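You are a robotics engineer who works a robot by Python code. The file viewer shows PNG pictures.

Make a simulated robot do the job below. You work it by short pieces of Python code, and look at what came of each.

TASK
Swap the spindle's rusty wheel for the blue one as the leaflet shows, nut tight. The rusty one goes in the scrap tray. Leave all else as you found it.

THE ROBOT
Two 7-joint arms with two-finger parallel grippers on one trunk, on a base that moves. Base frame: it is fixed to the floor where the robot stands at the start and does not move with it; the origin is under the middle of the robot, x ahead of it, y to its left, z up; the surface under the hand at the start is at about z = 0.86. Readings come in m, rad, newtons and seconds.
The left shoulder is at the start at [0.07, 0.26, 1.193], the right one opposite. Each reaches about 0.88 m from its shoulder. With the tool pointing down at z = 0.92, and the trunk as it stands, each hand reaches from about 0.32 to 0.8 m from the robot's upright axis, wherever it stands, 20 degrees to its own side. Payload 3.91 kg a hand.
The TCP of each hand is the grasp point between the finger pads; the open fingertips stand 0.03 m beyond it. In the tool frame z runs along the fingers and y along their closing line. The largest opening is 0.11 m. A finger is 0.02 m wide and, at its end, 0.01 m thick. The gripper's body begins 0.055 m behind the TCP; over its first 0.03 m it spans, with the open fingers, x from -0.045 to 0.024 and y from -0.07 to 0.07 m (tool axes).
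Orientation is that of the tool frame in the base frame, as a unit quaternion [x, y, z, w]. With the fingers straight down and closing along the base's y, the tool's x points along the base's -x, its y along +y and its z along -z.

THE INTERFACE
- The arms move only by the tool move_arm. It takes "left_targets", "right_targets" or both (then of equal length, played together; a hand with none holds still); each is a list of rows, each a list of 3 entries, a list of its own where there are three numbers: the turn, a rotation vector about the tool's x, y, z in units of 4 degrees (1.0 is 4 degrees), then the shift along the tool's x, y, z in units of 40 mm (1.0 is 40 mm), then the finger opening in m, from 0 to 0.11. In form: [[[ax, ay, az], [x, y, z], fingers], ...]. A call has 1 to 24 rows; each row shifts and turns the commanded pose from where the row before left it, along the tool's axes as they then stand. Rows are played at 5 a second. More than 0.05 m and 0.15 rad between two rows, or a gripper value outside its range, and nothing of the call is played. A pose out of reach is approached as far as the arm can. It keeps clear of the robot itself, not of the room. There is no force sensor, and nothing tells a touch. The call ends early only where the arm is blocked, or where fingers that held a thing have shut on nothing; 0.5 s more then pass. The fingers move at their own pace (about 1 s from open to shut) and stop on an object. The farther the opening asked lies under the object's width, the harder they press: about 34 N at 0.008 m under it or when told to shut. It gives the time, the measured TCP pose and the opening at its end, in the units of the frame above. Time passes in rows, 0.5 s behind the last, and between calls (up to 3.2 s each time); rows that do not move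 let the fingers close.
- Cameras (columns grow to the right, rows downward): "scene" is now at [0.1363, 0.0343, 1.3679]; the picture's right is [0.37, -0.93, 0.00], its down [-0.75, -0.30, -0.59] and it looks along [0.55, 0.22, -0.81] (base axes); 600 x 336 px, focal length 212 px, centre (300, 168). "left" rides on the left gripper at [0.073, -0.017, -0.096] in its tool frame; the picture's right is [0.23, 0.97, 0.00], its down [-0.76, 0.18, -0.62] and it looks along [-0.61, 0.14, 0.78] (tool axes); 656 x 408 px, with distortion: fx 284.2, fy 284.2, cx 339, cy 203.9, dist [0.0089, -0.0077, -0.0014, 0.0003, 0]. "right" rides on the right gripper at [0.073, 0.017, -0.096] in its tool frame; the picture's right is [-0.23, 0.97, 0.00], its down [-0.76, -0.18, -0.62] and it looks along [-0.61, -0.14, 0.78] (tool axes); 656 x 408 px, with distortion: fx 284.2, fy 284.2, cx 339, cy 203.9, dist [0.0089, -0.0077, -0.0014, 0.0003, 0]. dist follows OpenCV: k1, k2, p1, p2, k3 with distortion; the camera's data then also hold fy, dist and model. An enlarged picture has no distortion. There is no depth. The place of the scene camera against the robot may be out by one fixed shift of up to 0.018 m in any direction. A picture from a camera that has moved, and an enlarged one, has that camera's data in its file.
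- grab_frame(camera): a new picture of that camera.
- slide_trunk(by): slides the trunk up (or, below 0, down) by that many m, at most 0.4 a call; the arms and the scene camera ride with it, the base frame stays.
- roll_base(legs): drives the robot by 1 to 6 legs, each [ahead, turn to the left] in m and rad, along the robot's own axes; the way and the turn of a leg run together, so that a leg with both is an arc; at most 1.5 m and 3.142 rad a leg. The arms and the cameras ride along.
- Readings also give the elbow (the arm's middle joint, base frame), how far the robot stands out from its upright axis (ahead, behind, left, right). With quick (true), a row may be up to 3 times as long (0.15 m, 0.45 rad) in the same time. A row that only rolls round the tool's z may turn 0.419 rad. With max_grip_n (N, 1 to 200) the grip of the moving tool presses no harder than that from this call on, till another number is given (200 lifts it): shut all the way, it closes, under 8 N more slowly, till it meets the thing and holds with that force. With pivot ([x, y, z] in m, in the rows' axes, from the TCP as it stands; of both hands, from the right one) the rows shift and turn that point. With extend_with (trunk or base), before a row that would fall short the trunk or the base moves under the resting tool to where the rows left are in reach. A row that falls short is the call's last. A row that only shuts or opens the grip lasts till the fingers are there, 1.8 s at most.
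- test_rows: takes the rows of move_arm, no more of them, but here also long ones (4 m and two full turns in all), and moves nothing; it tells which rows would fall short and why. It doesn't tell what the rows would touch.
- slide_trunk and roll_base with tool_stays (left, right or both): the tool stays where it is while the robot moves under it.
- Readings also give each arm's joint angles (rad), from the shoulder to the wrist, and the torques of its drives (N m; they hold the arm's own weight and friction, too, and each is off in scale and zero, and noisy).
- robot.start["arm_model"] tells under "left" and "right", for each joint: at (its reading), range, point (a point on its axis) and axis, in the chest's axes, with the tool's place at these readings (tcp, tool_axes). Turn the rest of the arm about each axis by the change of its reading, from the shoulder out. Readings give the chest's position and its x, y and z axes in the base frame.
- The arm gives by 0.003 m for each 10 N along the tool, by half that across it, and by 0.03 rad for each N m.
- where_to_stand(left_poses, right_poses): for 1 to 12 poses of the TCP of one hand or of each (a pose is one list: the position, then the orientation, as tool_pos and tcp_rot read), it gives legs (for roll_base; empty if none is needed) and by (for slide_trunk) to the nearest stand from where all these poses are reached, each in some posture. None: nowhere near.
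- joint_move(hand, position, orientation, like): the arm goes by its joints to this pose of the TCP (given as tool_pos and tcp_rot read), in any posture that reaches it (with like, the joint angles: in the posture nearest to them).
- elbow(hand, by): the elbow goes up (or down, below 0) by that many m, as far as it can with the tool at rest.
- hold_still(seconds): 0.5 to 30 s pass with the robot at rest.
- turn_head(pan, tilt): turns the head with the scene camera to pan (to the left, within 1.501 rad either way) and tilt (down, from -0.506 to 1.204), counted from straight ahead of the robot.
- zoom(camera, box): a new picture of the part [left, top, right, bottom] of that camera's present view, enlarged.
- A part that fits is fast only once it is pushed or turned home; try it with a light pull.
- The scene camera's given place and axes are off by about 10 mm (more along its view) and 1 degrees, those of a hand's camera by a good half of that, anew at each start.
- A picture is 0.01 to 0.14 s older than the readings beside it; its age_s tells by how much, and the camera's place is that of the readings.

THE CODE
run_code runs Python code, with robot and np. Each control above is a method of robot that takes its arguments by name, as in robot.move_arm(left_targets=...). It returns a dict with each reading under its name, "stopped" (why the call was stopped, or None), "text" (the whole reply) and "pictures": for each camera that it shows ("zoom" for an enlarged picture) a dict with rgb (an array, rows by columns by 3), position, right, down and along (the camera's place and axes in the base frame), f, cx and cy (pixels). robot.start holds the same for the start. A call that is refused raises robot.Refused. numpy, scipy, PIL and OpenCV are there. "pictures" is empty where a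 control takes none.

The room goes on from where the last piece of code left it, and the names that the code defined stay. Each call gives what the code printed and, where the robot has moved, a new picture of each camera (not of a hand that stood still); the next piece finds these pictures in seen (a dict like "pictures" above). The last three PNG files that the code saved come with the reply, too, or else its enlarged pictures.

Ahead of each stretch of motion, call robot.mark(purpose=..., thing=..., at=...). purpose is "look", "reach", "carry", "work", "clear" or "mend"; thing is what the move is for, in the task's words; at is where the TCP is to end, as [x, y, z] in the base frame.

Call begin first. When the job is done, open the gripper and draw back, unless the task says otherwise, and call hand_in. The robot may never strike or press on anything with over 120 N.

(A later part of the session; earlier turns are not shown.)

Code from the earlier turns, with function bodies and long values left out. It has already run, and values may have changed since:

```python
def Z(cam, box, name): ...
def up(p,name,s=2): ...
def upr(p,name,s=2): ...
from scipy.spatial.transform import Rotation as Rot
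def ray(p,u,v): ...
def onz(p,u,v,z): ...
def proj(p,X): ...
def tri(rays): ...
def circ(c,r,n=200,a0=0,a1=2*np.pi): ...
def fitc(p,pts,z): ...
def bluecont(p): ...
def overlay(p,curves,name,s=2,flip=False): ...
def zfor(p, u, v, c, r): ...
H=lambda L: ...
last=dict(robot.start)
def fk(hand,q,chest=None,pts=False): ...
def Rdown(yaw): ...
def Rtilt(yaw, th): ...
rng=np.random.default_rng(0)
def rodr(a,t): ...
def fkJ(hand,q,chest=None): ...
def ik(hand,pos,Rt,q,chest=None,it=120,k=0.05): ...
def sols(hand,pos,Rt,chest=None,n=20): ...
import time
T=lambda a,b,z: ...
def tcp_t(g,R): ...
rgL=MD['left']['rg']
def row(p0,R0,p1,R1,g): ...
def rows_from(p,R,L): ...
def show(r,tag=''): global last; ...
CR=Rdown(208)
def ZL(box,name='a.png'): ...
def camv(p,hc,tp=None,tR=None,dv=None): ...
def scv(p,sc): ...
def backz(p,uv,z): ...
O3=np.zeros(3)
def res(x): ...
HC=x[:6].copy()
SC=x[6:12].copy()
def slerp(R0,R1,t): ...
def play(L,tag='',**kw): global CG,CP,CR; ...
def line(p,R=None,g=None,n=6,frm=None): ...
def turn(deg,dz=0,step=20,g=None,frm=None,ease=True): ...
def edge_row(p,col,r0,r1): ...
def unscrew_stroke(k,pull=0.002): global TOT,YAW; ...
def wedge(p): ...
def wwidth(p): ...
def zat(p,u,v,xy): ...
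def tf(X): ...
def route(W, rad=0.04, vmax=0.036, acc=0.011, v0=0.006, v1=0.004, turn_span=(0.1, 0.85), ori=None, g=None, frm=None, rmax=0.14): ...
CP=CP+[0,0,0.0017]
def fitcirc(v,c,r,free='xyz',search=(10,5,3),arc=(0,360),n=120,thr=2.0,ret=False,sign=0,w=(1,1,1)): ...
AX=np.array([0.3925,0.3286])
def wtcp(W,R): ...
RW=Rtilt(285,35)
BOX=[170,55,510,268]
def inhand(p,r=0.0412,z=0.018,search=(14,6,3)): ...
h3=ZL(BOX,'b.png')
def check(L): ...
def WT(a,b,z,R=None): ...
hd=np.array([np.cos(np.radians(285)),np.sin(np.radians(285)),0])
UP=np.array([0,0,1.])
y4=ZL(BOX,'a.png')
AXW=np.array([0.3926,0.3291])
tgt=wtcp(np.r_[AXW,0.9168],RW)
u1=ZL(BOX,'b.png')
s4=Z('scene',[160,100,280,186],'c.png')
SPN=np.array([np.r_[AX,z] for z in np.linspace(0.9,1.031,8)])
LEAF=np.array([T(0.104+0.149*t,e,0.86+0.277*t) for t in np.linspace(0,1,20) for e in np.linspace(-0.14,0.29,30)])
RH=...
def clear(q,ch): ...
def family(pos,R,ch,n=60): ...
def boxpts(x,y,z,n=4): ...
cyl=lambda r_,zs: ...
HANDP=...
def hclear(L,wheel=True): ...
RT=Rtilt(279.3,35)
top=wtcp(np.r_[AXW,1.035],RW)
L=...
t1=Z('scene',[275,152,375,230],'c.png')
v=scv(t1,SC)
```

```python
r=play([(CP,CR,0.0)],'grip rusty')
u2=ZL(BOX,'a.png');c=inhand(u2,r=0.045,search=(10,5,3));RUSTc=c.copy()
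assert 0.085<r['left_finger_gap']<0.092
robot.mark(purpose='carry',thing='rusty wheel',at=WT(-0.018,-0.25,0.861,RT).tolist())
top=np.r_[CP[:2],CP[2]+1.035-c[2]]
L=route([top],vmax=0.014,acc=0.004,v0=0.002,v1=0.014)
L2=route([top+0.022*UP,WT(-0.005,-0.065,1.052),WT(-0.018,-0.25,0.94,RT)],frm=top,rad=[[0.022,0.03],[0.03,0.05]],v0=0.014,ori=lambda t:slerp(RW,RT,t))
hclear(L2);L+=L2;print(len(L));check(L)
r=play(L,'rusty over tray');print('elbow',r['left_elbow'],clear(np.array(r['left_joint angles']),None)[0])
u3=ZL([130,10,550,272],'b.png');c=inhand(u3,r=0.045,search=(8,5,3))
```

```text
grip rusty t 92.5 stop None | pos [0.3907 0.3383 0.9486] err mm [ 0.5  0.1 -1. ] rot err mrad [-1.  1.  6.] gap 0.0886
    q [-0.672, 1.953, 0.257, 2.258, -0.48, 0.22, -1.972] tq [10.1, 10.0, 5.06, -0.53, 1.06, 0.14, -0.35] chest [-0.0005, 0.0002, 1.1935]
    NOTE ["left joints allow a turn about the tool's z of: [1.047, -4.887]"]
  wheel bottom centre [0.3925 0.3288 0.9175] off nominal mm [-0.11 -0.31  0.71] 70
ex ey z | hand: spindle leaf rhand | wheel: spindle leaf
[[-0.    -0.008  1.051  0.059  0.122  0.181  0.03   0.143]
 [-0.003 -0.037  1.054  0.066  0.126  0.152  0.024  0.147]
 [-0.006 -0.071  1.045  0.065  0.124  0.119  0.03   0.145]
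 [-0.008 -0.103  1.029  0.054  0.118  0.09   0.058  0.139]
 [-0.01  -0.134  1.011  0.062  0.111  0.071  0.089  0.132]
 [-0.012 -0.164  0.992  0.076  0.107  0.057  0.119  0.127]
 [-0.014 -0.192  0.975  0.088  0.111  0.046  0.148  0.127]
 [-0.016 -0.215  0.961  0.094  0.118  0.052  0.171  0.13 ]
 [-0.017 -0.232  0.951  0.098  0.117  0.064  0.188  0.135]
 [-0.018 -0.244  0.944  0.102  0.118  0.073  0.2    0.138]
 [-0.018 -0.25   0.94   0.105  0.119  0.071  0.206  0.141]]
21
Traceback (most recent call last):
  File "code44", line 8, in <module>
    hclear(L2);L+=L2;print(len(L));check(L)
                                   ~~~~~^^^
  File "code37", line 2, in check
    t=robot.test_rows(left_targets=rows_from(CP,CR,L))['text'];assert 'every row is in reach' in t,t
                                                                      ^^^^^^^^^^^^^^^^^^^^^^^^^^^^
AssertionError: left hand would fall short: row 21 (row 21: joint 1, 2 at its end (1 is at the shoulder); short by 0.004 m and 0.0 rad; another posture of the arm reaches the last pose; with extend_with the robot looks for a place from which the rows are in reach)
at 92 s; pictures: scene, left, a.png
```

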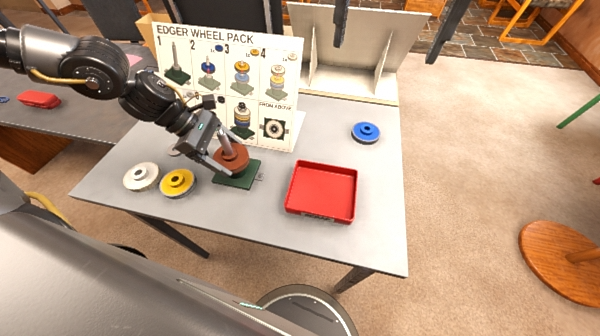

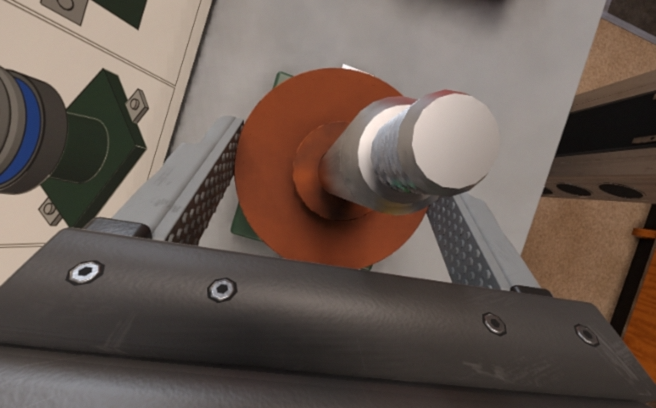

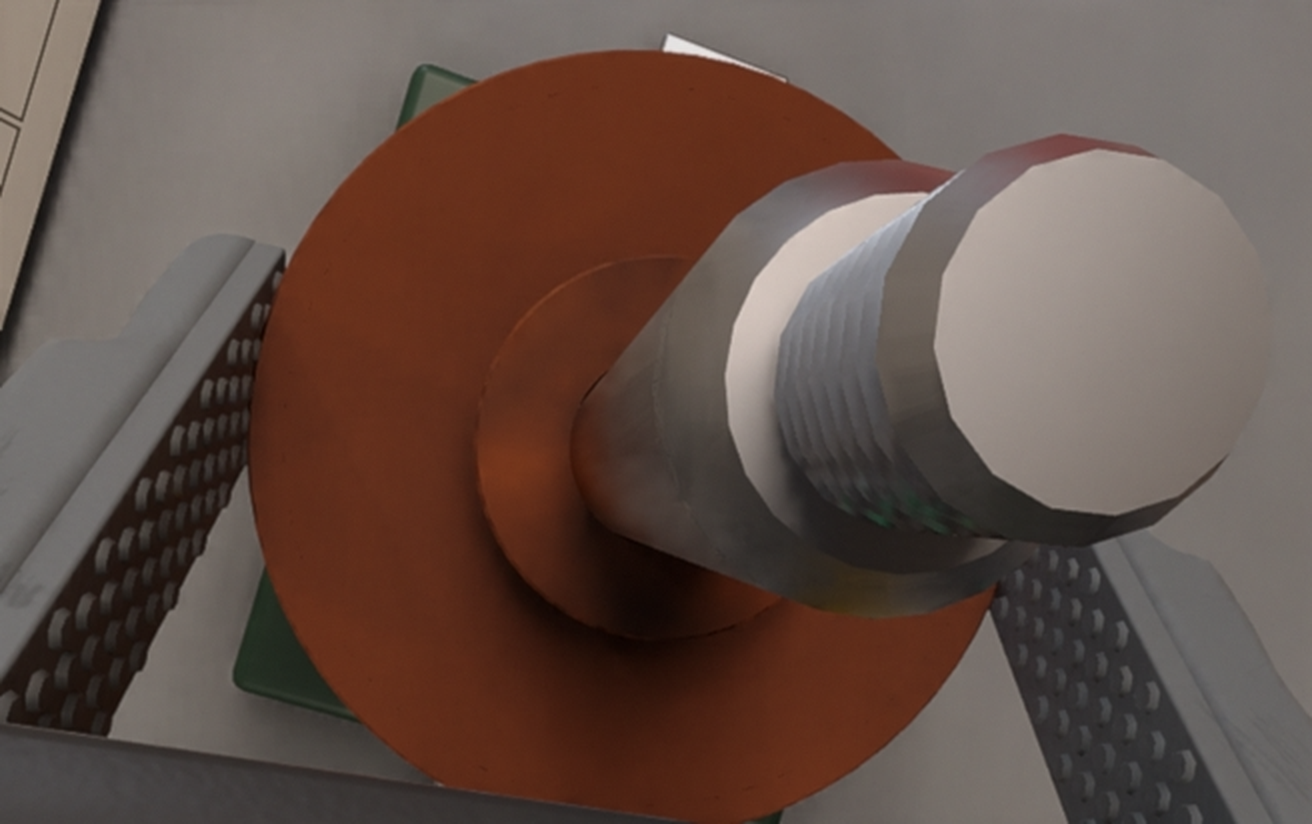

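```python
def trace(pos,R,q,sgn,n=40,st=0.2):
    q,e=ik('left',pos,R,q,k=0,it=30);nprev=None
    for i in range(n):
        p,R_,J,P=fkJ('left',q);nv=np.linalg.svd(J)[2][-1]
        nv=nv*(np.sign(nv@nprev) if nprev is not None else sgn*np.sign(nv[0]));nprev=nv
        if i%2==0: print('  ',q.round(2),P[3].round(3))
        q2=q+st*nv
        if (q2<rgL[:,0]).any() or (q2>rgL[:,1]).any(): break
        q,e=ik('left',pos,R,q2,k=0,it=8)
qn=np.array(last['left_joint angles']);print(last['left_elbow'])
for nm,pos in (('now',CP),('above',WT(0,0,1.055)),('mid',WT(-0.01,-0.134,1.011))):
    for sg in (1,-1):
        print(nm,sg);trace(pos,RW,qn,sg)
```

```text
[0.1846, 0.6061, 1.2881]
now 1
   [-0.67  1.95  0.26  2.25 -0.48  0.22 -1.98] [0.185 0.608 1.291]
   [-0.62  2.12  0.02  2.25 -0.22  0.23 -1.97] [0.21  0.582 1.337]
   [-0.65  2.31 -0.18  2.26  0.07  0.23 -1.95] [0.245 0.543 1.376]
   [-0.72  2.5  -0.35  2.25  0.37  0.23 -1.94] [0.286 0.494 1.399]
now -1
   [-0.67  1.95  0.26  2.25 -0.48  0.22 -1.98] [0.185 0.608 1.291]
   [-0.83  1.84  0.54  2.25 -0.67  0.22 -1.99] [0.172 0.621 1.252]
   [-1.05  1.78  0.84  2.25 -0.79  0.22 -1.99] [0.166 0.626 1.226]
above 1
   [-0.21  1.99  0.28  2.28 -0.69  0.53 -1.75] [0.132 0.603 1.344]
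   [-0.15  2.15  0.04  2.28 -0.43  0.53 -1.74] [0.132 0.575 1.396]
   [-0.17  2.34 -0.16  2.28 -0.14  0.54 -1.74] [0.144 0.534 1.445]
   [-0.24  2.53 -0.34  2.28  0.15  0.54 -1.73] [0.169 0.485 1.483]
above -1
   [-0.21  1.99  0.28  2.28 -0.69  0.53 -1.75] [0.132 0.603 1.344]
   [-0.36  1.87  0.56  2.28 -0.89  0.53 -1.75] [0.139 0.617 1.303]
   [-0.58  1.8   0.86  2.28 -1.01  0.53 -1.76] [0.146 0.623 1.275]
   [-0.82  1.77  1.17  2.28 -1.11  0.52 -1.76] [0.153 0.625 1.255]
   [-1.07  1.76  1.47  2.28 -1.18  0.52 -1.76] [0.159 0.626 1.239]
mid 1
   [-0.68  2.32  0.55  2.42 -0.36  0.11 -1.44] [0.26  0.526 1.386]
   [-0.59  2.48  0.3   2.42 -0.11  0.11 -1.47] [0.263 0.486 1.43 ]
mid -1
   [-0.68  2.32  0.55  2.42 -0.36  0.11 -1.44] [0.26  0.526 1.386]
   [-0.83  2.21  0.83  2.42 -0.57  0.12 -1.42] [0.263 0.551 1.341]
   [-1.02  2.13  1.12  2.43 -0.76  0.13 -1.4 ] [0.268 0.566 1.3  ]
at 92 s; pictures: none, as the robot has not moved
```

```python
def jsim(qa,qb,n=11):
    L=[];print('  to',qb.round(2),'elbow',fkJ('left',qb)[3][3].round(2))
    tl=[]
    for t in np.linspace(0,1,n):
        p,R,J,P=fkJ('left',qa+(qb-qa)*t);L.append((p,R,0));tl.append(round(float(np.degrees(np.arccos(np.clip((R@RW.T)[2,2],-1,1)))),1))
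    hclear(L);print('  wheel tilt',tl)
qa,e=ik('left',WT(0,0,1.065),RW,[-0.28,1.93,0.35,2.29,-0.75,0.49,-1.76],k=0);print(qa)
for nm,pos,R,g in [('same',WT(0,0,1.075),RW,[1.89,1.39,-1.48,2.3,-1.21,0.5,-1.76]),('mid',WT(-0.01,-0.1,1.05),RW,[1.9,1.0,-1.7,2.4,-1.0,0.2,-1.5]),('tray',WT(-0.018,-0.25,0.95,RT),RT,[1.7,0.64,-1.85,2.3,-0.72,-0.1,-1.4])]:
    qb,e=ik('left',pos,R,g,k=0);print(nm,e);jsim(qa,qb)
```

```text
[-0.2269  1.9491  0.3709  2.2747 -0.7694  0.5565 -1.739 ]
same 5.551115123125783e-17
  to [ 1.95  1.37 -1.45  2.26 -1.27  0.57 -1.74] elbow [0.17 0.62 1.24]
ex ey z | hand: spindle leaf rhand | wheel: spindle leaf
[[ 0.    -0.     1.065  0.066  0.129  0.189  0.045  0.149]
 [-0.001  0.026  1.069  0.07   0.132  0.218  0.038  0.152]
 [-0.004  0.043  1.069  0.075  0.136  0.24   0.038  0.155]
 [-0.007  0.05   1.066  0.077  0.137  0.254  0.036  0.156]
 [-0.008  0.049  1.062  0.076  0.136  0.26   0.032  0.155]
 [-0.009  0.042  1.059  0.074  0.134  0.257  0.028  0.154]
 [-0.008  0.031  1.057  0.069  0.132  0.248  0.026  0.153]
 [-0.006  0.018  1.058  0.062  0.13   0.234  0.029  0.152]
 [-0.005  0.008  1.061  0.06   0.13   0.218  0.037  0.152]
 [-0.003  0.001  1.067  0.064  0.131  0.203  0.045  0.152]
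 [ 0.    -0.     1.075  0.072  0.134  0.19   0.053  0.154]]
  wheel tilt [0.0, 1.3, 3.1, 5.3, 7.5, 9.1, 9.9, 9.5, 7.7, 4.5, 0.0]
mid 2.7894008272968645e-16
  to [ 2.    1.15 -1.65  2.41 -1.01  0.32 -1.41] elbow [0.24 0.59 1.27]
ex ey z | hand: spindle leaf rhand | wheel: spindle leaf
[[ 0.    -0.     1.065  0.066  0.129  0.189  0.045  0.149]
 [-0.002  0.019  1.064  0.067  0.13   0.217  0.035  0.15 ]
 [-0.004  0.026  1.059  0.066  0.131  0.234  0.028  0.15 ]
 [-0.006  0.019  1.052  0.063  0.129  0.239  0.024  0.148]
 [-0.006  0.003  1.047  0.052  0.126  0.232  0.028  0.146]
 [-0.007 -0.021  1.043  0.046  0.123  0.214  0.015  0.145]
 [-0.008 -0.047  1.043  0.05   0.123  0.19   0.012  0.146]
 [-0.01  -0.072  1.043  0.045  0.125  0.161  0.03   0.148]
 [-0.012 -0.091  1.045  0.046  0.127  0.132  0.049  0.151]
 [-0.013 -0.101  1.047  0.058  0.13   0.107  0.059  0.152]
 [-0.01  -0.1    1.05   0.073  0.13   0.09   0.059  0.151]]
  wheel tilt [0.0, 2.9, 6.6, 10.5, 13.9, 16.2, 16.9, 15.6, 12.3, 7.0, 0.0]
tray 2.7894008272968645e-16
  to [ 1.78  0.66 -1.84  2.32 -0.76 -0.11 -1.36] elbow [0.38 0.47 1.25]
ex ey z | hand: spindle leaf rhand | wheel: spindle leaf
[[ 0.    -0.     1.065  0.066  0.129  0.189  0.045  0.149]
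 [ 0.006  0.016  1.051  0.053  0.118  0.221  0.024  0.137]
 [ 0.011  0.012  1.032  0.042  0.104  0.236  0.014  0.124]
 [ 0.016 -0.012  1.014  0.043  0.091  0.233  0.01   0.111]
 [ 0.019 -0.052  1.     0.025  0.079  0.212  0.013  0.102]
 [ 0.018 -0.102  0.992  0.006  0.074  0.177  0.059  0.098]
 [ 0.011 -0.154  0.987  0.006  0.077  0.133  0.11   0.103]
 [-0.001 -0.201  0.983  0.028  0.097  0.093  0.157  0.123]
 [-0.015 -0.236  0.975  0.054  0.109  0.063  0.192  0.145]
 [-0.023 -0.253  0.963  0.087  0.12   0.054  0.209  0.155]
 [-0.018 -0.25   0.95   0.111  0.124  0.065  0.206  0.145]]
  wheel tilt [0.0, 5.7, 12.0, 18.0, 23.0, 26.2, 26.9, 24.7, 19.3, 11.0, 0.0]
at 92 s; pictures: none, as the robot has not moved
```

```python
top=np.r_[CP[:2],CP[2]+1.03-RUSTc[2]]
L=route([top],vmax=0.014,acc=0.004,v0=0.002,v1=0.014)+route([top+0.055*UP],frm=top,v0=0.014,v1=0.006)
check(L);r=play(L,'rusty off')
qa=np.array(r['left_joint angles']);pos=WT(-0.005,-0.07,1.085)
qb,e=ik('left',pos,RW,[2.15,1.15,-1.7,2.35,-1.0,0.4,-1.45],k=0);jsim(qa,qb)
u3=ZL(BOX,'b.png');c=inhand(u3,r=0.045,search=(8,5,3))
```

```text
rusty off t 95.7 stop None | pos [0.3897 0.34   1.1149] err mm [-0.5  1.8 -2.2] rot err mrad [0. 2. 4.] gap 0.0886
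    q [-0.141, 2.012, 0.288, 2.262, -0.707, 0.607, -1.71] tq [8.98, 13.48, 6.68, -5.82, 1.55, 0.15, -0.38] chest [-0.0004, 0.0005, 1.1935]
    NOTE ["left joints allow a turn about the tool's z of: [1.222, -4.712]"]
  to [ 2.17  1.21 -1.71  2.35 -1.05  0.47 -1.47] elbow [0.21 0.6  1.28]
ex ey z | hand: spindle leaf rhand | wheel: spindle leaf
[[ 0.     0.001  1.084  0.078  0.138  0.192  0.061  0.158]
 [-0.002  0.024  1.086  0.081  0.141  0.225  0.056  0.161]
 [-0.005  0.035  1.083  0.083  0.143  0.246  0.053  0.162]
 [-0.007  0.032  1.078  0.08   0.142  0.255  0.047  0.161]
 [-0.007  0.019  1.073  0.07   0.139  0.251  0.043  0.159]
 [-0.007 -0.002  1.07   0.059  0.136  0.236  0.045  0.158]
 [-0.007 -0.026  1.07   0.059  0.135  0.214  0.039  0.158]
 [-0.008 -0.048  1.071  0.07   0.136  0.187  0.041  0.159]
 [-0.008 -0.065  1.075  0.08   0.138  0.161  0.048  0.162]
 [-0.008 -0.073  1.079  0.089  0.141  0.138  0.056  0.163]
 [-0.005 -0.07   1.085  0.099  0.143  0.123  0.06   0.163]]
  wheel tilt [0.0, 3.2, 7.2, 11.3, 14.8, 17.1, 17.7, 16.2, 12.7, 7.2, 0.0]
  wheel bottom centre [0.3925 0.3288 1.085 ] off nominal mm [-0.08 -0.32  0.7 ] 83
at 96 s; pictures: scene, left, b.png
```

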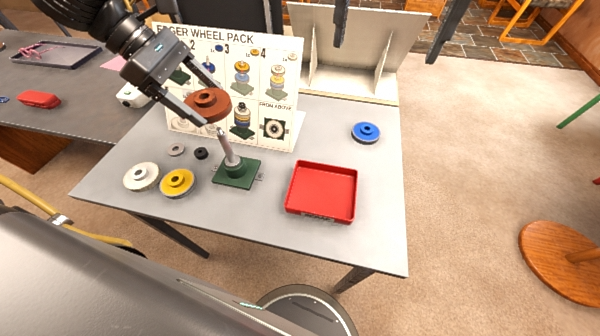

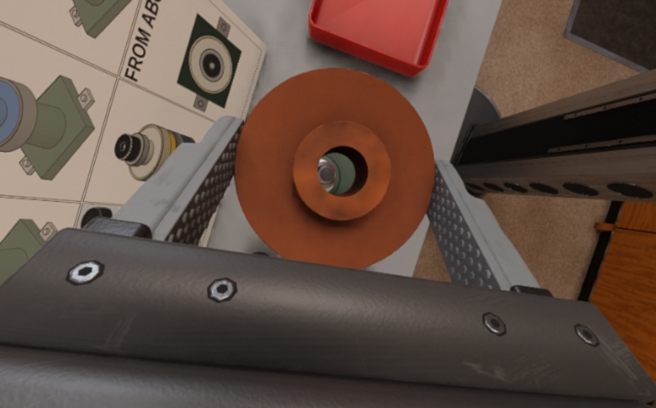

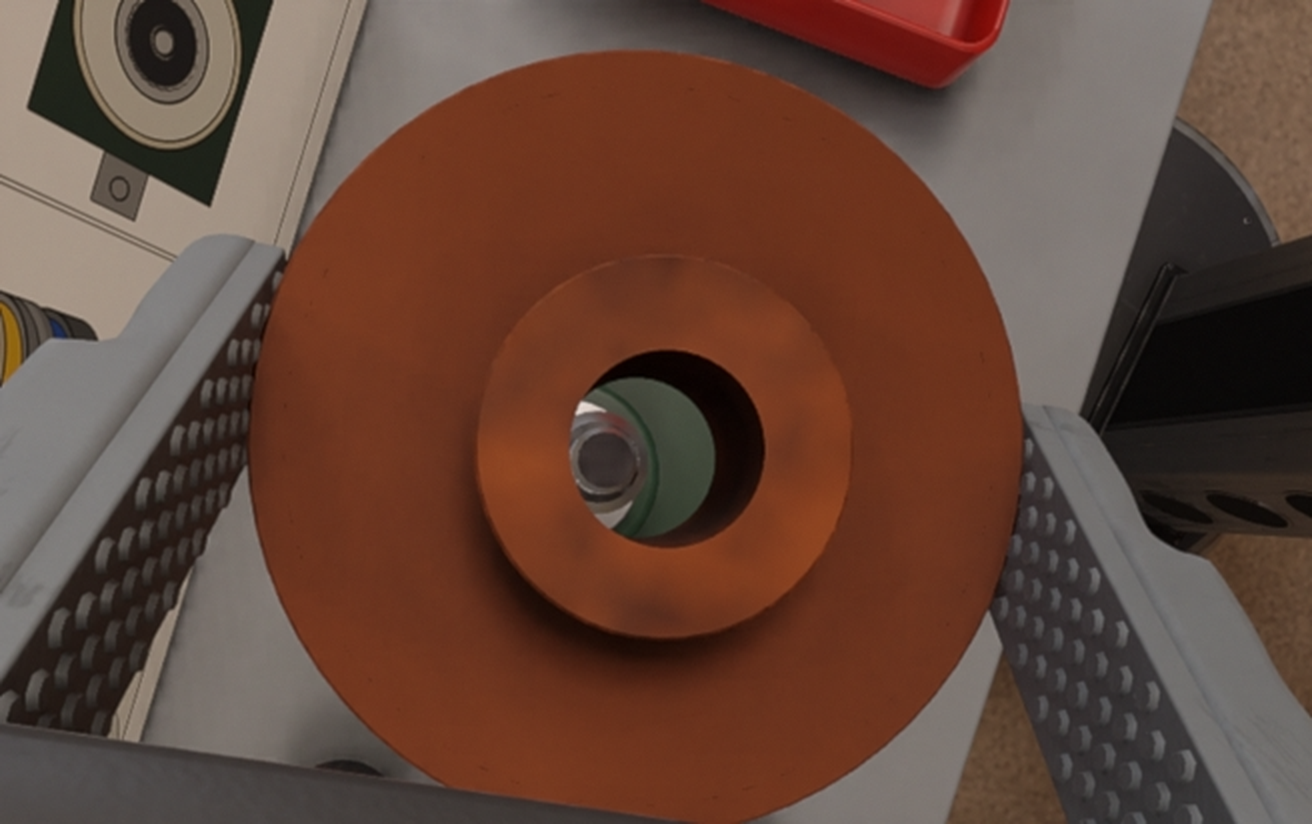

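```python
r=robot.joint_move(hand='left',position=pos.tolist(),orientation=Rot.from_matrix(RW).as_quat().tolist(),like=qb.tolist())
CP,CR=pos.copy(),RW.copy();show(r,'posture');print(r['left_elbow'])
assert r['stopped'] is None and abs(r['left_joint angles'][0]-qb[0])<0.6
L=route([WT(-0.012,-0.15,1.0),WT(-0.018,-0.25,0.94,RT)],rad=0.06,ori=lambda t:slerp(RW,RT,t))
hclear(L);check(L)
r=play(L,'rusty over tray');print('elbow',r['left_elbow'],clear(np.array(r['left_joint angles']),None)[0])
u3=ZL([130,10,550,272],'b.png');c=inhand(u3,r=0.045,search=(8,5,3))
```

```text
Traceback (most recent call last):
  File "code48", line 1, in <module>
    r=robot.joint_move(hand='left',position=pos.tolist(),orientation=Rot.from_matrix(RW).as_quat().tolist(),like=qb.tolist())
Refused: it found no way there; nothing moved
at 96 s; pictures: scene
```

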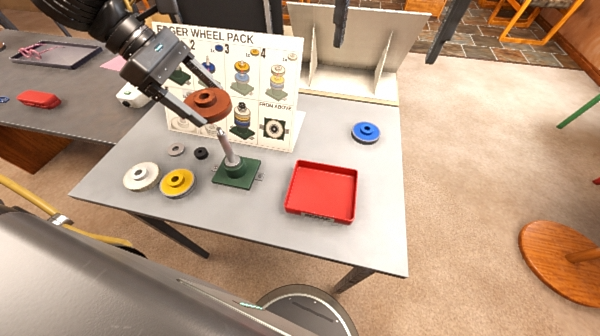

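```python
def jmin(qa,qb):
    m=[]
    for t in np.linspace(0,1,15):
        p,R,J,P=fkJ('left',qa+(qb-qa)*t);W0=p+R@RW.T@(RW@np.array([-0.0095,0,0.03])-[0,0,0.0028])
        Pw=W0+np.concatenate([circ(O3,k,24) for k in (0.045,0.03,0.01)])@(R@RW.T).T
        PP=np.r_[p+HANDP@R.T,Pw];m.append([np.linalg.norm(PP[:,None]-O[None],axis=2).min() for O in (SPN,LEAF,RH)])
    return np.min(m,0)
done=False
for a_,b_,z_,g_ in [(0,-0.04,1.085,[1.9,1.3,-1.5,2.3,-1.2,0.5,-1.6]),(0,-0.02,1.09,[1.9,1.3,-1.5,2.3,-1.2,0.5,-1.6]),(0,0,1.09,[2.0,1.39,-1.5,2.3,-1.21,0.5,-1.76]),(0,0,1.09,[1.7,1.39,-1.2,2.3,-1.3,0.5,-1.76]),(0.02,0,1.10,[2.0,1.3,-1.5,2.2,-1.21,0.5,-1.76])]:
    pos=WT(a_,b_,z_);qb,e=ik('left',pos,RW,g_,k=0);m=jmin(qa,qb);print(a_,b_,z_,qb.round(2),e,m)
    if m.min()<0.03 or e>1e-3: continue
    try:
        r=robot.joint_move(hand='left',position=pos.tolist(),orientation=Rot.from_matrix(RW).as_quat().tolist(),like=qb.tolist())
        CP,CR=pos.copy(),RW.copy();show(r,'posture');print(r['left_elbow']);done=True;break
    except robot.Refused as e: print('  refused',e)
```

```text
0 -0.04 1.085 [ 1.97  1.27 -1.45  2.31 -1.2   0.53 -1.58] 1.1102230246251565e-16 [0.0348 0.1341 0.1519]
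  refused it found no way there; nothing moved
0 -0.02 1.09 [ 1.99  1.31 -1.45  2.28 -1.25  0.57 -1.65] 2.0014830212433605e-16 [0.041  0.1363 0.1725]
  refused it found no way there; nothing moved
0 0 1.09 [ 2.03  1.35 -1.49  2.25 -1.28  0.6  -1.73] 1.7554167342883506e-16 [0.0436 0.1364 0.1919]
  refused it found no way there; nothing moved
0 0 1.09 [ 1.77  1.34 -1.16  2.25 -1.37  0.6  -1.73] 3.236828524569469e-16 [0.0463 0.1374 0.1919]
  refused it found no way there; nothing moved
0.02 0 1.1 [ 2.04  1.31 -1.5   2.16 -1.3   0.61 -1.77] 1.5700924586837752e-16 [0.0474 0.1232 0.1919]
  refused it found no way there; nothing moved
at 96 s; pictures: scene
```

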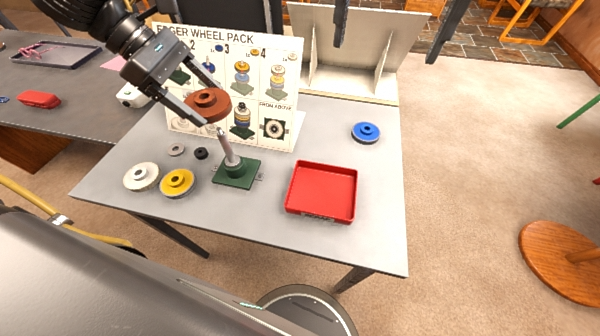

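```python
def PO(p,R): return list(map(float,p))+Rot.from_matrix(R).as_quat().tolist()
RB=Rtilt(310,35);BLUE=np.array([0.667,0.017,0.858])
r=robot.where_to_stand(left_poses=[PO(WT(-0.018,-0.25,0.862,RT),RT),PO(wtcp(BLUE,RB),RB),PO(WT(0,0,1.05),RW)]);print(r['text'])
def dry(L): return robot.test_rows(left_targets=rows_from(CP,CR,L))['text']
tail=[(WT(-0.005,-0.065,1.052),RW,0),(WT(-0.018,-0.25,0.94,RT),RT,0),(WT(-0.018,-0.25,0.862,RT),RT,0),(WT(-0.018,-0.25,0.93,RT),RT,0),(wtcp(BLUE+0.06*UP,RB),RB,0),(wtcp(BLUE,RB),RB,0)]
print('direct:',dry(tail))
for b_ in (-0.225,-0.235):
    print(b_,dry([tail[0],(WT(-0.018,b_,0.95,RT),RT,0),(WT(-0.018,b_,0.862,RT),RT,0)]))
```

```text
legs: []
by: 0.0
direct: left hand would fall short: row 2, 3, 4, 5, 6 (row 2: joint 1, 2 at its end (1 is at the shoulder); short by 0.004 m and 0.0 rad; another posture of the arm reaches the last pose; with extend_with the robot looks for a place from which the rows are in reach)
-0.225 left hand would fall short: row 3 (row 3: joint 1, 2 at its end (1 is at the shoulder); short by 0.047 m and 0.0 rad; another posture of the arm reaches the last pose; with extend_with the robot looks for a place from which the rows are in reach)
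-0.235 left hand would fall short: row 3 (row 3: joint 1, 2 at its end (1 is at the shoulder); short by 0.06 m and 0.0 rad; another posture of the arm reaches the last pose; with extend_with the robot looks for a place from which the rows are in reach)
at 96 s; pictures: scene
```

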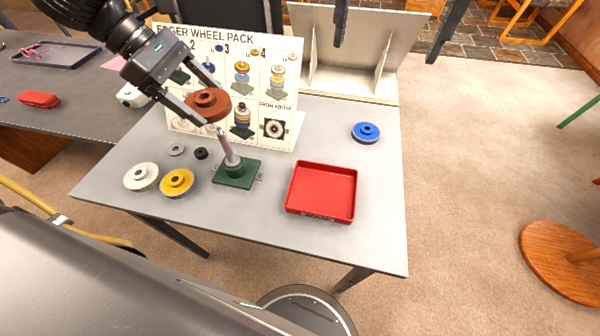

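```python
try:
    r=robot.joint_move(hand='left',position=CP.tolist(),orientation=Rot.from_matrix(CR).as_quat().tolist(),like=qa.tolist());show(r,'null')
except robot.Refused as e: print('refused',e)
for a_,b_,z_ in [(-0.05,0.05,1.07),(-0.07,0.07,1.06),(-0.08,0.09,1.05)]:
    print(a_,b_,z_);trace(WT(a_,b_,z_),RW,[0.3,1.8,-0.3,2.35,-0.5,0.5,-1.9],1,n=24)
```

```text
null t 96.9 stop None | pos [0.3902 0.3384 1.116 ] err mm [ 0.   0.2 -1.1] rot err mrad [0. 2. 4.] gap 0.0886
    q [-0.138, 2.014, 0.29, 2.264, -0.707, 0.607, -1.705] tq [9.07, 13.35, 6.68, -5.19, 1.54, 0.05, -0.3] chest [-0.0002, 0.0006, 1.1935]
-0.05 0.05 1.07
   [ 0.29  2.06 -0.25  2.34 -0.65  0.66 -1.86] [0.05  0.598 1.366]
   [ 0.39  1.86 -0.12  2.35 -0.95  0.66 -1.85] [0.059 0.625 1.301]
   [ 0.42  1.67  0.06  2.35 -1.23  0.67 -1.84] [0.082 0.637 1.241]
   [ 0.23  1.6   0.33  2.35 -1.32  0.67 -1.84] [0.093 0.638 1.221]
   [-0.05  1.59  0.62  2.35 -1.34  0.67 -1.84] [0.096 0.639 1.217]
   [-0.33  1.58  0.9   2.35 -1.35  0.67 -1.84] [0.097 0.639 1.215]
   [-0.61  1.58  1.19  2.35 -1.36  0.67 -1.84] [0.098 0.639 1.214]
   [-0.89  1.58  1.47  2.35 -1.36  0.67 -1.84] [0.098 0.639 1.213]
-0.07 0.07 1.06
   [ 0.38  2.13 -0.45  2.36 -0.58  0.67 -1.94] [0.024 0.588 1.38 ]
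   [ 0.57  1.94 -0.4   2.37 -0.87  0.68 -1.93] [0.025 0.617 1.316]
   [ 0.82  1.79 -0.45  2.37 -1.12  0.69 -1.92] [0.039 0.633 1.26 ]
   [ 1.12  1.7  -0.64  2.37 -1.26  0.69 -1.91] [0.052 0.638 1.23 ]
   [ 1.43  1.67 -0.89  2.37 -1.33  0.7  -1.91] [0.06  0.64  1.215]
   [ 1.72  1.65 -1.15  2.37 -1.37  0.7  -1.91] [0.065 0.64  1.206]
   [ 2.02  1.64 -1.42  2.37 -1.41  0.7  -1.91] [0.07  0.64  1.199]
   [ 2.31  1.64 -1.69  2.38 -1.44  0.7  -1.91] [0.074 0.64  1.193]
-0.08 0.09 1.05
   [ 0.43  2.16 -0.57  2.35 -0.57  0.68 -2.03] [0.011 0.585 1.383]
   [ 0.65  1.99 -0.55  2.35 -0.85  0.69 -2.02] [0.006 0.613 1.321]
   [ 0.92  1.85 -0.63  2.35 -1.09  0.69 -2.02] [0.014 0.629 1.267]
   [ 1.23  1.77 -0.8   2.36 -1.25  0.7  -2.01] [0.027 0.636 1.232]
   [ 1.53  1.73 -1.03  2.36 -1.35  0.7  -2.01] [0.037 0.638 1.211]
   [ 1.84  1.71 -1.28  2.36 -1.42  0.71 -2.01] [0.045 0.639 1.196]
at 97 s; pictures: scene
```

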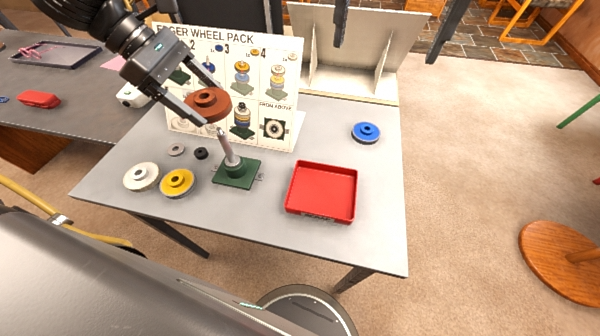

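```python
def jtilt(qa,qb): return max(np.degrees(np.arccos(np.clip((fkJ('left',qa+(qb-qa)*t)[1]@RW.T)[2,2],-1,1))) for t in np.linspace(0,1,11))
done=False
for a_,b_,z_,g_ in [(0,-0.05,1.13,[2.2,1.2,-1.6,2.3,-1.2,0.6,-1.5]),(0,-0.02,1.15,[2.3,1.25,-1.6,2.2,-1.25,0.7,-1.6]),(-0.03,0.0,1.13,[2.1,1.39,-1.5,2.3,-1.3,0.7,-1.7]),(-0.04,0.03,1.10,[1.9,1.45,-1.3,2.3,-1.3,0.7,-1.76])]:
    pos=WT(a_,b_,z_);qb,e=ik('left',pos,RW,g_,k=0);m=jmin(qa,qb);print(a_,b_,z_,qb.round(2),e,m,jtilt(qa,qb))
    if m.min()<0.03 or e>1e-3: continue
    try:
        r=robot.joint_move(hand='left',position=pos.tolist(),orientation=Rot.from_matrix(RW).as_quat().tolist(),like=qb.tolist())
        CP,CR=pos.copy(),RW.copy();show(r,'posture');print(r['left_elbow']);done=True;break
    except robot.Refused as e: print('  refused',e)
```

```text
0 -0.05 1.13 [ 2.2   1.22 -1.59  2.27 -1.18  0.62 -1.52] 5.551115123125783e-17 [0.0542 0.1375 0.1389] 17.26916004089863
  refused it found no way there; nothing moved
0 -0.02 1.15 [ 2.29  1.26 -1.62  2.2  -1.27  0.71 -1.62] 2.7755575615628914e-16 [0.0542 0.1375 0.1695] 16.33877138143557
  refused it found no way there; nothing moved
-0.03 0.0 1.13 [ 2.17  1.36 -1.45  2.31 -1.33  0.72 -1.62] 1.2412670766236366e-16 [0.0542 0.1375 0.1916] 12.57885720752467
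  refused it found no way there; nothing moved
-0.04 0.03 1.1 [ 1.95  1.47 -1.27  2.33 -1.39  0.71 -1.74] 4.041272810440265e-16 [0.0542 0.1375 0.1919] 8.08693895221356
  refused it found no way there; nothing moved
at 97 s; pictures: scene
```

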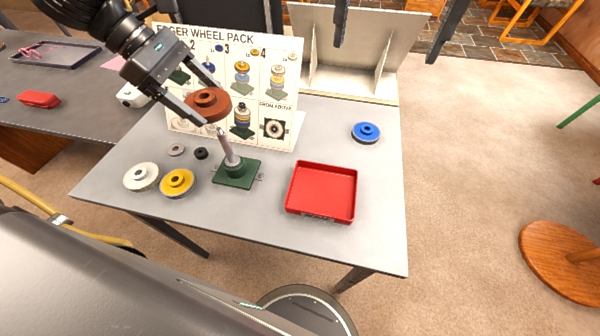

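```python
tail=[(WT(-0.005,-0.02,1.055),RW,0),(WT(-0.005,-0.065,1.052),RW,0),(WT(-0.018,-0.25,0.94,RT),RT,0),(WT(-0.018,-0.25,0.862,RT),RT,0),(WT(-0.018,-0.25,0.93,RT),RT,0),(wtcp(BLUE+0.06*UP,RB),RB,0),(wtcp(BLUE,RB),RB,0)]
t0=time.time()
for det in [[(-0.08,0.09,1.05)],[(-0.1,0.12,1.02)],[(-0.07,0.14,1.0)],[(-0.07,0.2,1.05)],[(-0.07,0.2,0.95)],[(-0.1,0.12,1.08),(-0.08,0.12,0.95),(0,0.09,0.96),(0,0.07,1.055)],[(-0.07,0.25,0.92)],[(-0.07,0.25,0.92),(0,0.08,0.93),(0,0.07,1.055)]]:
    print(det,dry([(WT(*d),RW,0) for d in det]+tail)[:130],round(time.time()-t0,1))
```

```text
[(-0.08, 0.09, 1.05)] every row is in reach 0.1
[(-0.1, 0.12, 1.02)] every row is in reach 0.2
[(-0.07, 0.14, 1.0)] every row is in reach 0.2
[(-0.07, 0.2, 1.05)] every row is in reach 0.4
[(-0.07, 0.2, 0.95)] every row is in reach 0.5
[(-0.1, 0.12, 1.08), (-0.08, 0.12, 0.95), (0, 0.09, 0.96), (0, 0.07, 1.055)] every row is in reach 0.6
[(-0.07, 0.25, 0.92)] every row is in reach 0.7
[(-0.07, 0.25, 0.92), (0, 0.08, 0.93), (0, 0.07, 1.055)] every row is in reach 0.8
at 97 s; pictures: scene
```

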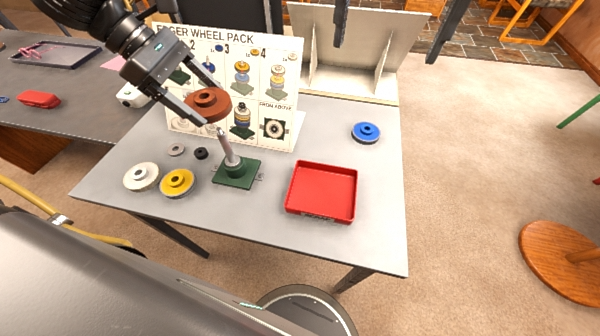

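```python
print('none',dry(tail)[:150])
for d in [(-0.01,0.01,1.07),(-0.02,0.02,1.06),(-0.04,0.04,1.06),(-0.05,0.06,1.06),(-0.06,0.07,1.055),(-0.07,0.08,1.05),(-0.08,0.09,1.05),(0,0.1,1.05),(-0.1,0,1.05),(0.05,0,1.07)]:
    a=dry([(WT(*d),RW,0)]+tail)[:60]
    L=route([WT(*d)],v1=0.01)+route([WT(-0.005,-0.02,1.055),WT(-0.005,-0.065,1.052),WT(-0.018,-0.25,0.94)],frm=WT(*d),rad=0.03,v1=0.02)
    print(d,a,'|',len(L),dry(L+tail[3:])[:110])
```

```text
none left hand would fall short: row 3, 4, 5, 6, 7 (row 3: joint 1, 2 at its end (1 is at the shoulder); short by 0.004 m and 0.0 rad; another posture of t
(-0.01, 0.01, 1.07) left hand would fall short: row 4, 5, 6, 7, 8 (row 4: joint  | 12 left hand would fall short: row 12, 13, 14, 15, 16 (row 12: joint 1, 2 at its end (1 is at the shoulder); shor
(-0.02, 0.02, 1.06) left hand would fall short: row 4, 5, 6, 7, 8 (row 4: joint  | 14 left hand would fall short: row 14, 15, 16, 17, 18 (row 14: joint 1, 2 at its end (1 is at the shoulder); shor
(-0.04, 0.04, 1.06) left hand would fall short: row 4, 5, 6, 7, 8 (row 4: joint  | 15 left hand would fall short: row 15, 16, 17, 18, 19 (row 15: joint 1, 2 at its end (1 is at the shoulder); shor
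(-0.05, 0.06, 1.06) left hand would fall short: row 4, 5, 6, 7, 8 (row 4: joint  | 17 left hand would fall short: row 17, 18, 19, 20, 21 (row 17: joint 1, 2 at its end (1 is at the shoulder); shor
(-0.06, 0.07, 1.055) every row is in reach | 18 left hand would fall short: row 18, 19, 20, 21, 22 (row 18: joint 1, 2 at its end (1 is at the shoulder); shor
(-0.07, 0.08, 1.05) every row is in reach | 19 left hand would fall short: row 19, 20, 21, 22, 23 (row 19: joint 1, 2 at its end (1 is at the shoulder); shor
(-0.08, 0.09, 1.05) every row is in reach | 20 left hand would fall short: row 20, 21, 22, 23, 24 (row 20: joint 1, 2 at its end (1 is at the shoulder); shor
(0, 0.1, 1.05) left hand would fall short: row 4, 5, 6, 7, 8 (row 4: joint  | 19 left hand would fall short: row 19, 20, 21, 22, 23 (row 19: joint 1, 2 at its end (1 is at the shoulder); shor
(-0.1, 0, 1.05) left hand would fall short: row 1, 4, 5, 6, 7, 8 (row 1: joi | 18 left hand would fall short: row 5, 6, 7, 18, 19, 20, 21, 22 (row 5: joint 4 at its end (1 is at the shoulder);
(0.05, 0, 1.07) left hand would fall short: row 4, 5, 6, 7, 8 (row 4: joint  | 15 left hand would fall short: row 15, 16, 17, 18, 19 (row 15: joint 1, 2 at its end (1 is at the shoulder); shor
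at 97 s; pictures: scene
```

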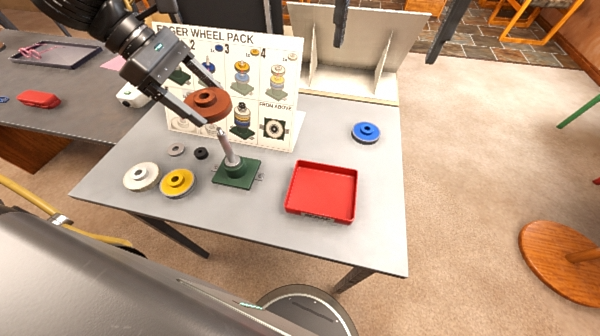

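```python
robot.mark(purpose='carry',thing='rusty wheel',at=WT(-0.018,-0.25,0.861,RT).tolist())
L=route([WT(-0.07,0.09,1.055)]);check(L)
r=play(L,'aside');print(r['left_elbow'])
trace(CP,RW,np.array(r['left_joint angles']),1,n=16)
print('--');trace(CP,RW,np.array(r['left_joint angles']),-1,n=8)
```

```text
aside t 98.8 stop None | pos [0.3053 0.4151 1.0888] err mm [-1.1 -0.1  1. ] rot err mrad [0. 2. 4.] gap 0.0886
    q [0.712, 1.913, -0.504, 2.328, -0.977, 0.702, -2.012] tq [4.66, 11.99, 6.14, -4.59, 1.39, 0.39, -0.36] chest [0.001, 0.0007, 1.1929]
    NOTE ["left joints allow a turn about the tool's z of: [0.873, -4.887]"]
[0.017, 0.6218, 1.2974]
   [ 0.71  1.91 -0.51  2.33 -0.98  0.7  -2.02] [0.018 0.622 1.296]
   [ 0.99  1.79 -0.62  2.33 -1.19  0.7  -2.02] [0.031 0.634 1.249]
   [ 1.3   1.72 -0.82  2.33 -1.32  0.71 -2.01] [0.042 0.638 1.223]
   [ 1.6   1.69 -1.07  2.33 -1.39  0.71 -2.01] [0.051 0.64  1.207]
   [ 1.9   1.68 -1.33  2.33 -1.45  0.71 -2.01] [0.057 0.64  1.196]
--
   [ 0.71  1.91 -0.51  2.33 -0.98  0.7  -2.02] [0.018 0.622 1.296]
   [ 0.49  2.08 -0.51  2.32 -0.7   0.7  -2.02] [0.015 0.598 1.357]
   [ 0.3   2.25 -0.58  2.32 -0.4   0.7  -2.03] [0.029 0.565 1.417]
   [ 0.13  2.42 -0.68  2.32 -0.1   0.7  -2.03] [0.061 0.525 1.466]
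at 99 s; pictures: scene, left
```

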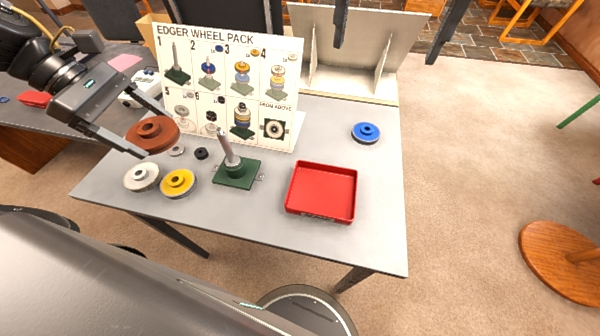

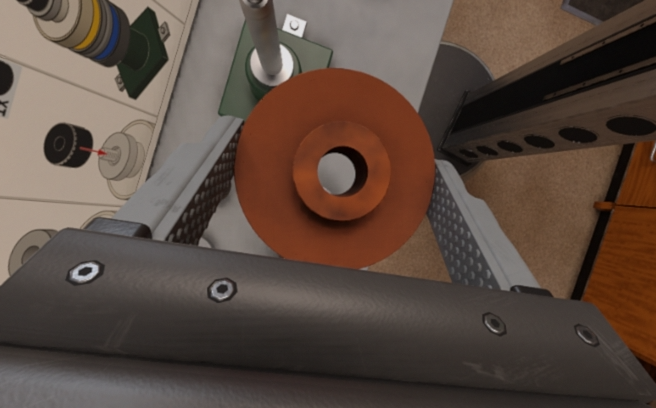

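```python
r=robot.elbow(hand='left',by=-0.08);show(r,'elbow');print(r['left_elbow'])
L=route([WT(-0.015,0.0,1.06),WT(-0.006,-0.07,1.055),WT(-0.018,-0.25,0.94,RT)],rad=[[0.04,0.035],[0.035,0.05]],vmax=0.03,ori=lambda t:slerp(RW,RT,t))
hclear(L);print(len(L),dry(L+tail[3:]));check(L)
r=play(L,'rusty over tray');print('elbow',r['left_elbow'],clear(np.array(r['left_joint angles']),None)[0])
u3=ZL([130,10,550,272],'b.png');c=inhand(u3,r=0.045,search=(8,5,3))
```

```text
elbow t 100.4 stop None | pos [0.3055 0.415  1.0887] err mm [-0.9 -0.2  0.9] rot err mrad [0. 2. 4.] gap 0.0886
    q [1.37, 1.714, -0.878, 2.33, -1.339, 0.707, -2.007] tq [4.62, 2.95, 6.23, -4.05, 1.36, 0.33, -0.33] chest [0.0011, 0.0008, 1.1929]
[0.0434, 0.6396, 1.2211]
ex ey z | hand: spindle leaf rhand | wheel: spindle leaf
[[-0.064  0.081  1.056  0.08   0.181  0.275  0.063  0.201]
 [-0.053  0.063  1.057  0.065  0.171  0.256  0.046  0.192]
 [-0.038  0.038  1.058  0.052  0.159  0.23   0.029  0.18 ]
 [-0.025  0.013  1.059  0.046  0.147  0.203  0.028  0.168]
 [-0.015 -0.015  1.059  0.051  0.138  0.175  0.029  0.159]
 [-0.01  -0.043  1.057  0.066  0.133  0.147  0.026  0.154]
 [-0.008 -0.071  1.049  0.07   0.128  0.119  0.032  0.149]
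 [-0.008 -0.097  1.037  0.06   0.123  0.094  0.053  0.144]
 [-0.01  -0.122  1.022  0.059  0.117  0.075  0.078  0.138]
 [-0.011 -0.147  1.006  0.07   0.111  0.063  0.102  0.132]
 [-0.013 -0.171  0.991  0.081  0.109  0.052  0.126  0.128]
 [-0.015 -0.195  0.975  0.09   0.113  0.045  0.151  0.128]
 [-0.016 -0.217  0.961  0.095  0.118  0.052  0.172  0.131]
 [-0.017 -0.233  0.951  0.098  0.117  0.065  0.189  0.135]
 [-0.018 -0.244  0.944  0.102  0.118  0.073  0.2    0.139]
 [-0.018 -0.25   0.94   0.105  0.119  0.071  0.206  0.141]]
16 every row is in reach
rusty over tray t 104.0 stop None | pos [0.4119 0.0868 0.9729] err mm [-1.7 -1.5  0.1] rot err mrad [-0. -3. -1.] gap 0.0886
    q [1.361, 0.649, -1.265, 2.321, -1.216, -0.138, -1.379] tq [17.3, 0.65, 6.87, 0.08, 1.68, -0.29, -0.36] chest [0.0012, 0.0003, 1.1932]
    NOTE ["left joints allow a turn about the tool's z of: [1.571, -4.363]"]
elbow [0.3824, 0.465, 1.1383] [0.135, 0.209, 0.127]
  wheel bottom centre [0.415  0.0786 0.9406] off nominal mm [-0.12 -0.36  0.65] 74
at 104 s; pictures: scene, left, b.png
```

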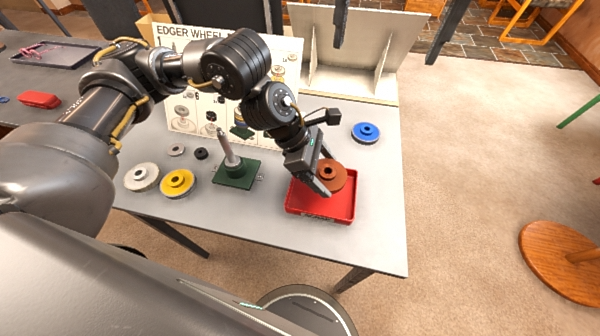

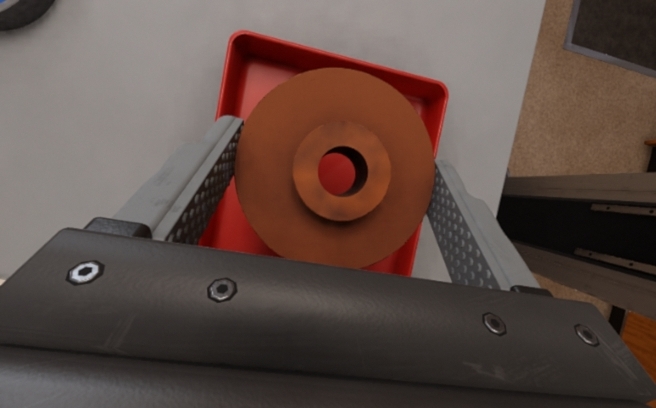

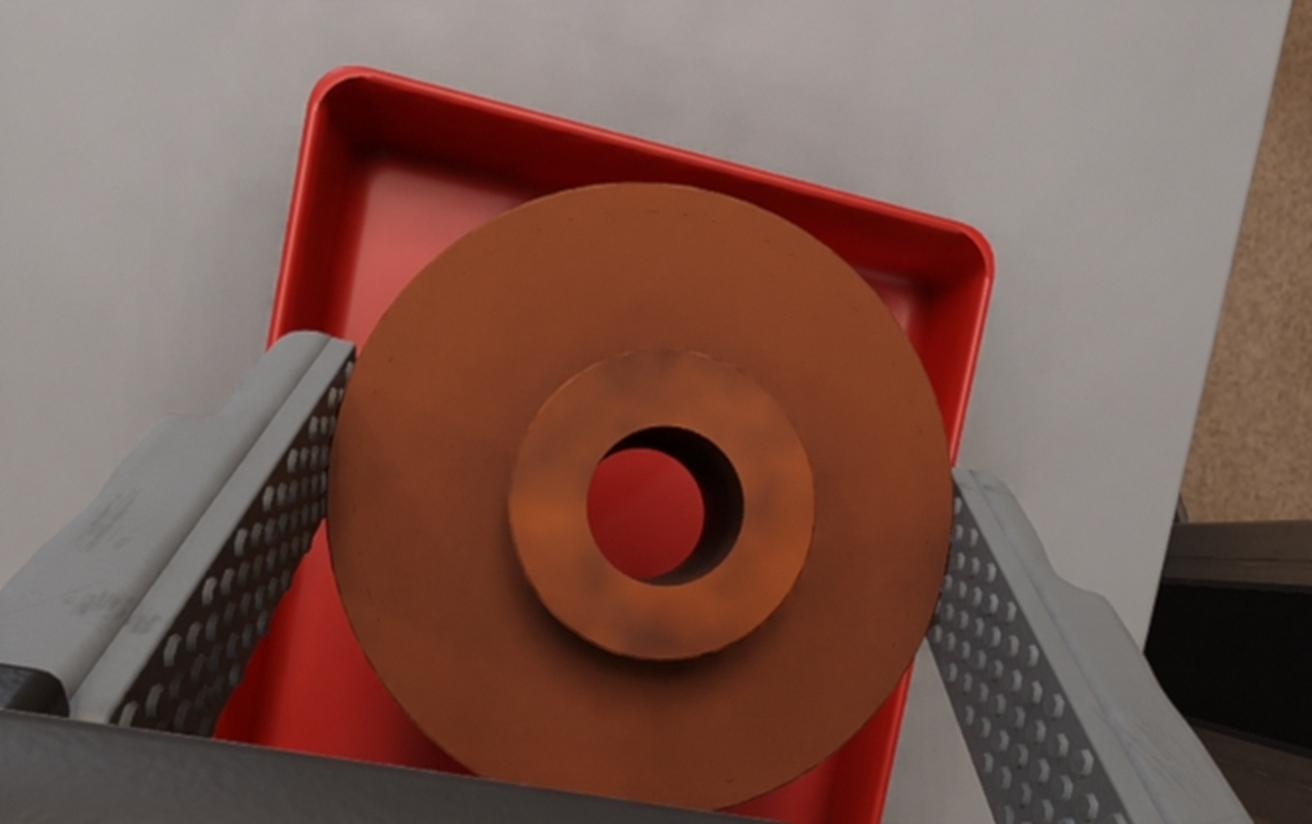

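```python
v=camv(u3,HC);vs=scv(t1,SC)
for a,b in [((333,84),(873,157)),((978,236),(843,584))]:
    X,e=tri([ray(v,a[0]/2,a[1]/2),ray(vs,b[0]/2,b[1]/2)]);print('rim corner',X,tf(X),e)
X,e=tri([ray(v,373/2,163/2),ray(vs,846/2,214/2)]);print('floor corner',X,e)
for uv in [(318,115),(282,330),(985,270),(880,790),(400,83),(940,226)]: print(uv,tf(onz(v,uv[0]/2,uv[1]/2,0.888)))
print('wheel',tf(c))
r=robot.elbow(hand='left',by=0.13);show(r,'elbow');print(r['left_elbow'],clear(np.array(r['left_joint angles']),None)[0])
q_,e=ik('left',WT(-0.018,-0.25,0.861,RT),RT,np.array(r['left_joint angles']),k=0);print(q_,clear(q_,None)[0],clear(q_,None)[1][3])
```

```text
rim corner [0.5002 0.0126 0.8845] [ 0.055 -0.329] [np.float64(3.9917608166025104e-07), np.float64(3.9917608176885025e-07)]
rim corner [ 0.357  -0.0098  0.8864] [-0.09  -0.328] [np.float64(0.0016791337233173886), np.float64(0.0016791337233174471)]
floor corner [0.4967 0.0147 0.8546] [np.float64(0.00042539144490746624), np.float64(0.00042539144490747697)]
(318, 115) [ 0.056 -0.321]
(282, 330) [ 0.056 -0.277]
(985, 270) [-0.092 -0.322]
(880, 790) [-0.091 -0.2  ]
(400, 83) [ 0.041 -0.331]
(940, 226) [-0.079 -0.329]
wheel [-0.018 -0.25 ]
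elbow t 105.4 stop None | pos [0.4118 0.0864 0.973 ] err mm [-1.8 -1.9  0.2] rot err mrad [ 1. -5.  1.] gap 0.0886
    q [1.829, 0.634, -1.957, 2.321, -0.665, -0.14, -1.379] tq [17.21, -0.04, 7.02, -0.33, 1.55, -0.16, -0.31] chest [0.0001, 0.0003, 1.1929]
[0.3853, 0.4594, 1.2624] [0.166, 0.216, 0.126]
[ 1.6253  0.6236 -2.0167  2.233  -0.5834 -0.2616 -1.5715] [0.108, 0.177, 0.172] [0.3937 0.4586 1.1973]
at 105 s; pictures: scene
```

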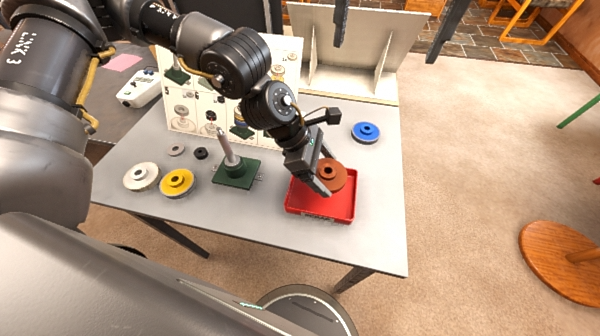

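```python
L=route([WT(-0.018,-0.255,0.8595,RT)],vmax=0.02,v1=0.002);check(L)
r=play(L,'rusty down');print('elbow',r['left_elbow'],clear(np.array(r['left_joint angles']),None)[0])
u4=ZL(BOX,'b.png');c=inhand(u4,r=0.045,search=(8,5,3))
s4=Z('scene',[270,150,380,230],'c.png');up(s4,'c.png')
```

```text
rusty down t 106.9 stop None | pos [0.4137 0.0831 0.8942] err mm [-0.7 -0.2  1.9] rot err mrad [-2.  1. -2.] gap 0.0886
    q [1.623, 0.607, -2.012, 2.229, -0.585, -0.267, -1.562] tq [16.0, 0.18, 5.55, 2.0, 1.03, -0.14, -0.38] chest [-0.0, 0.0007, 1.1931]
    NOTE ["left joints allow a turn about the tool's z of: [1.396, -4.538]"]
elbow [0.3958, 0.4532, 1.1986] [0.11, 0.179, 0.167]
  wheel bottom centre [0.4158 0.0735 0.8599] off nominal mm [-0.18 -0.51  0.4 ] 72
at 107 s; pictures: scene, left, b.png, c.png
```

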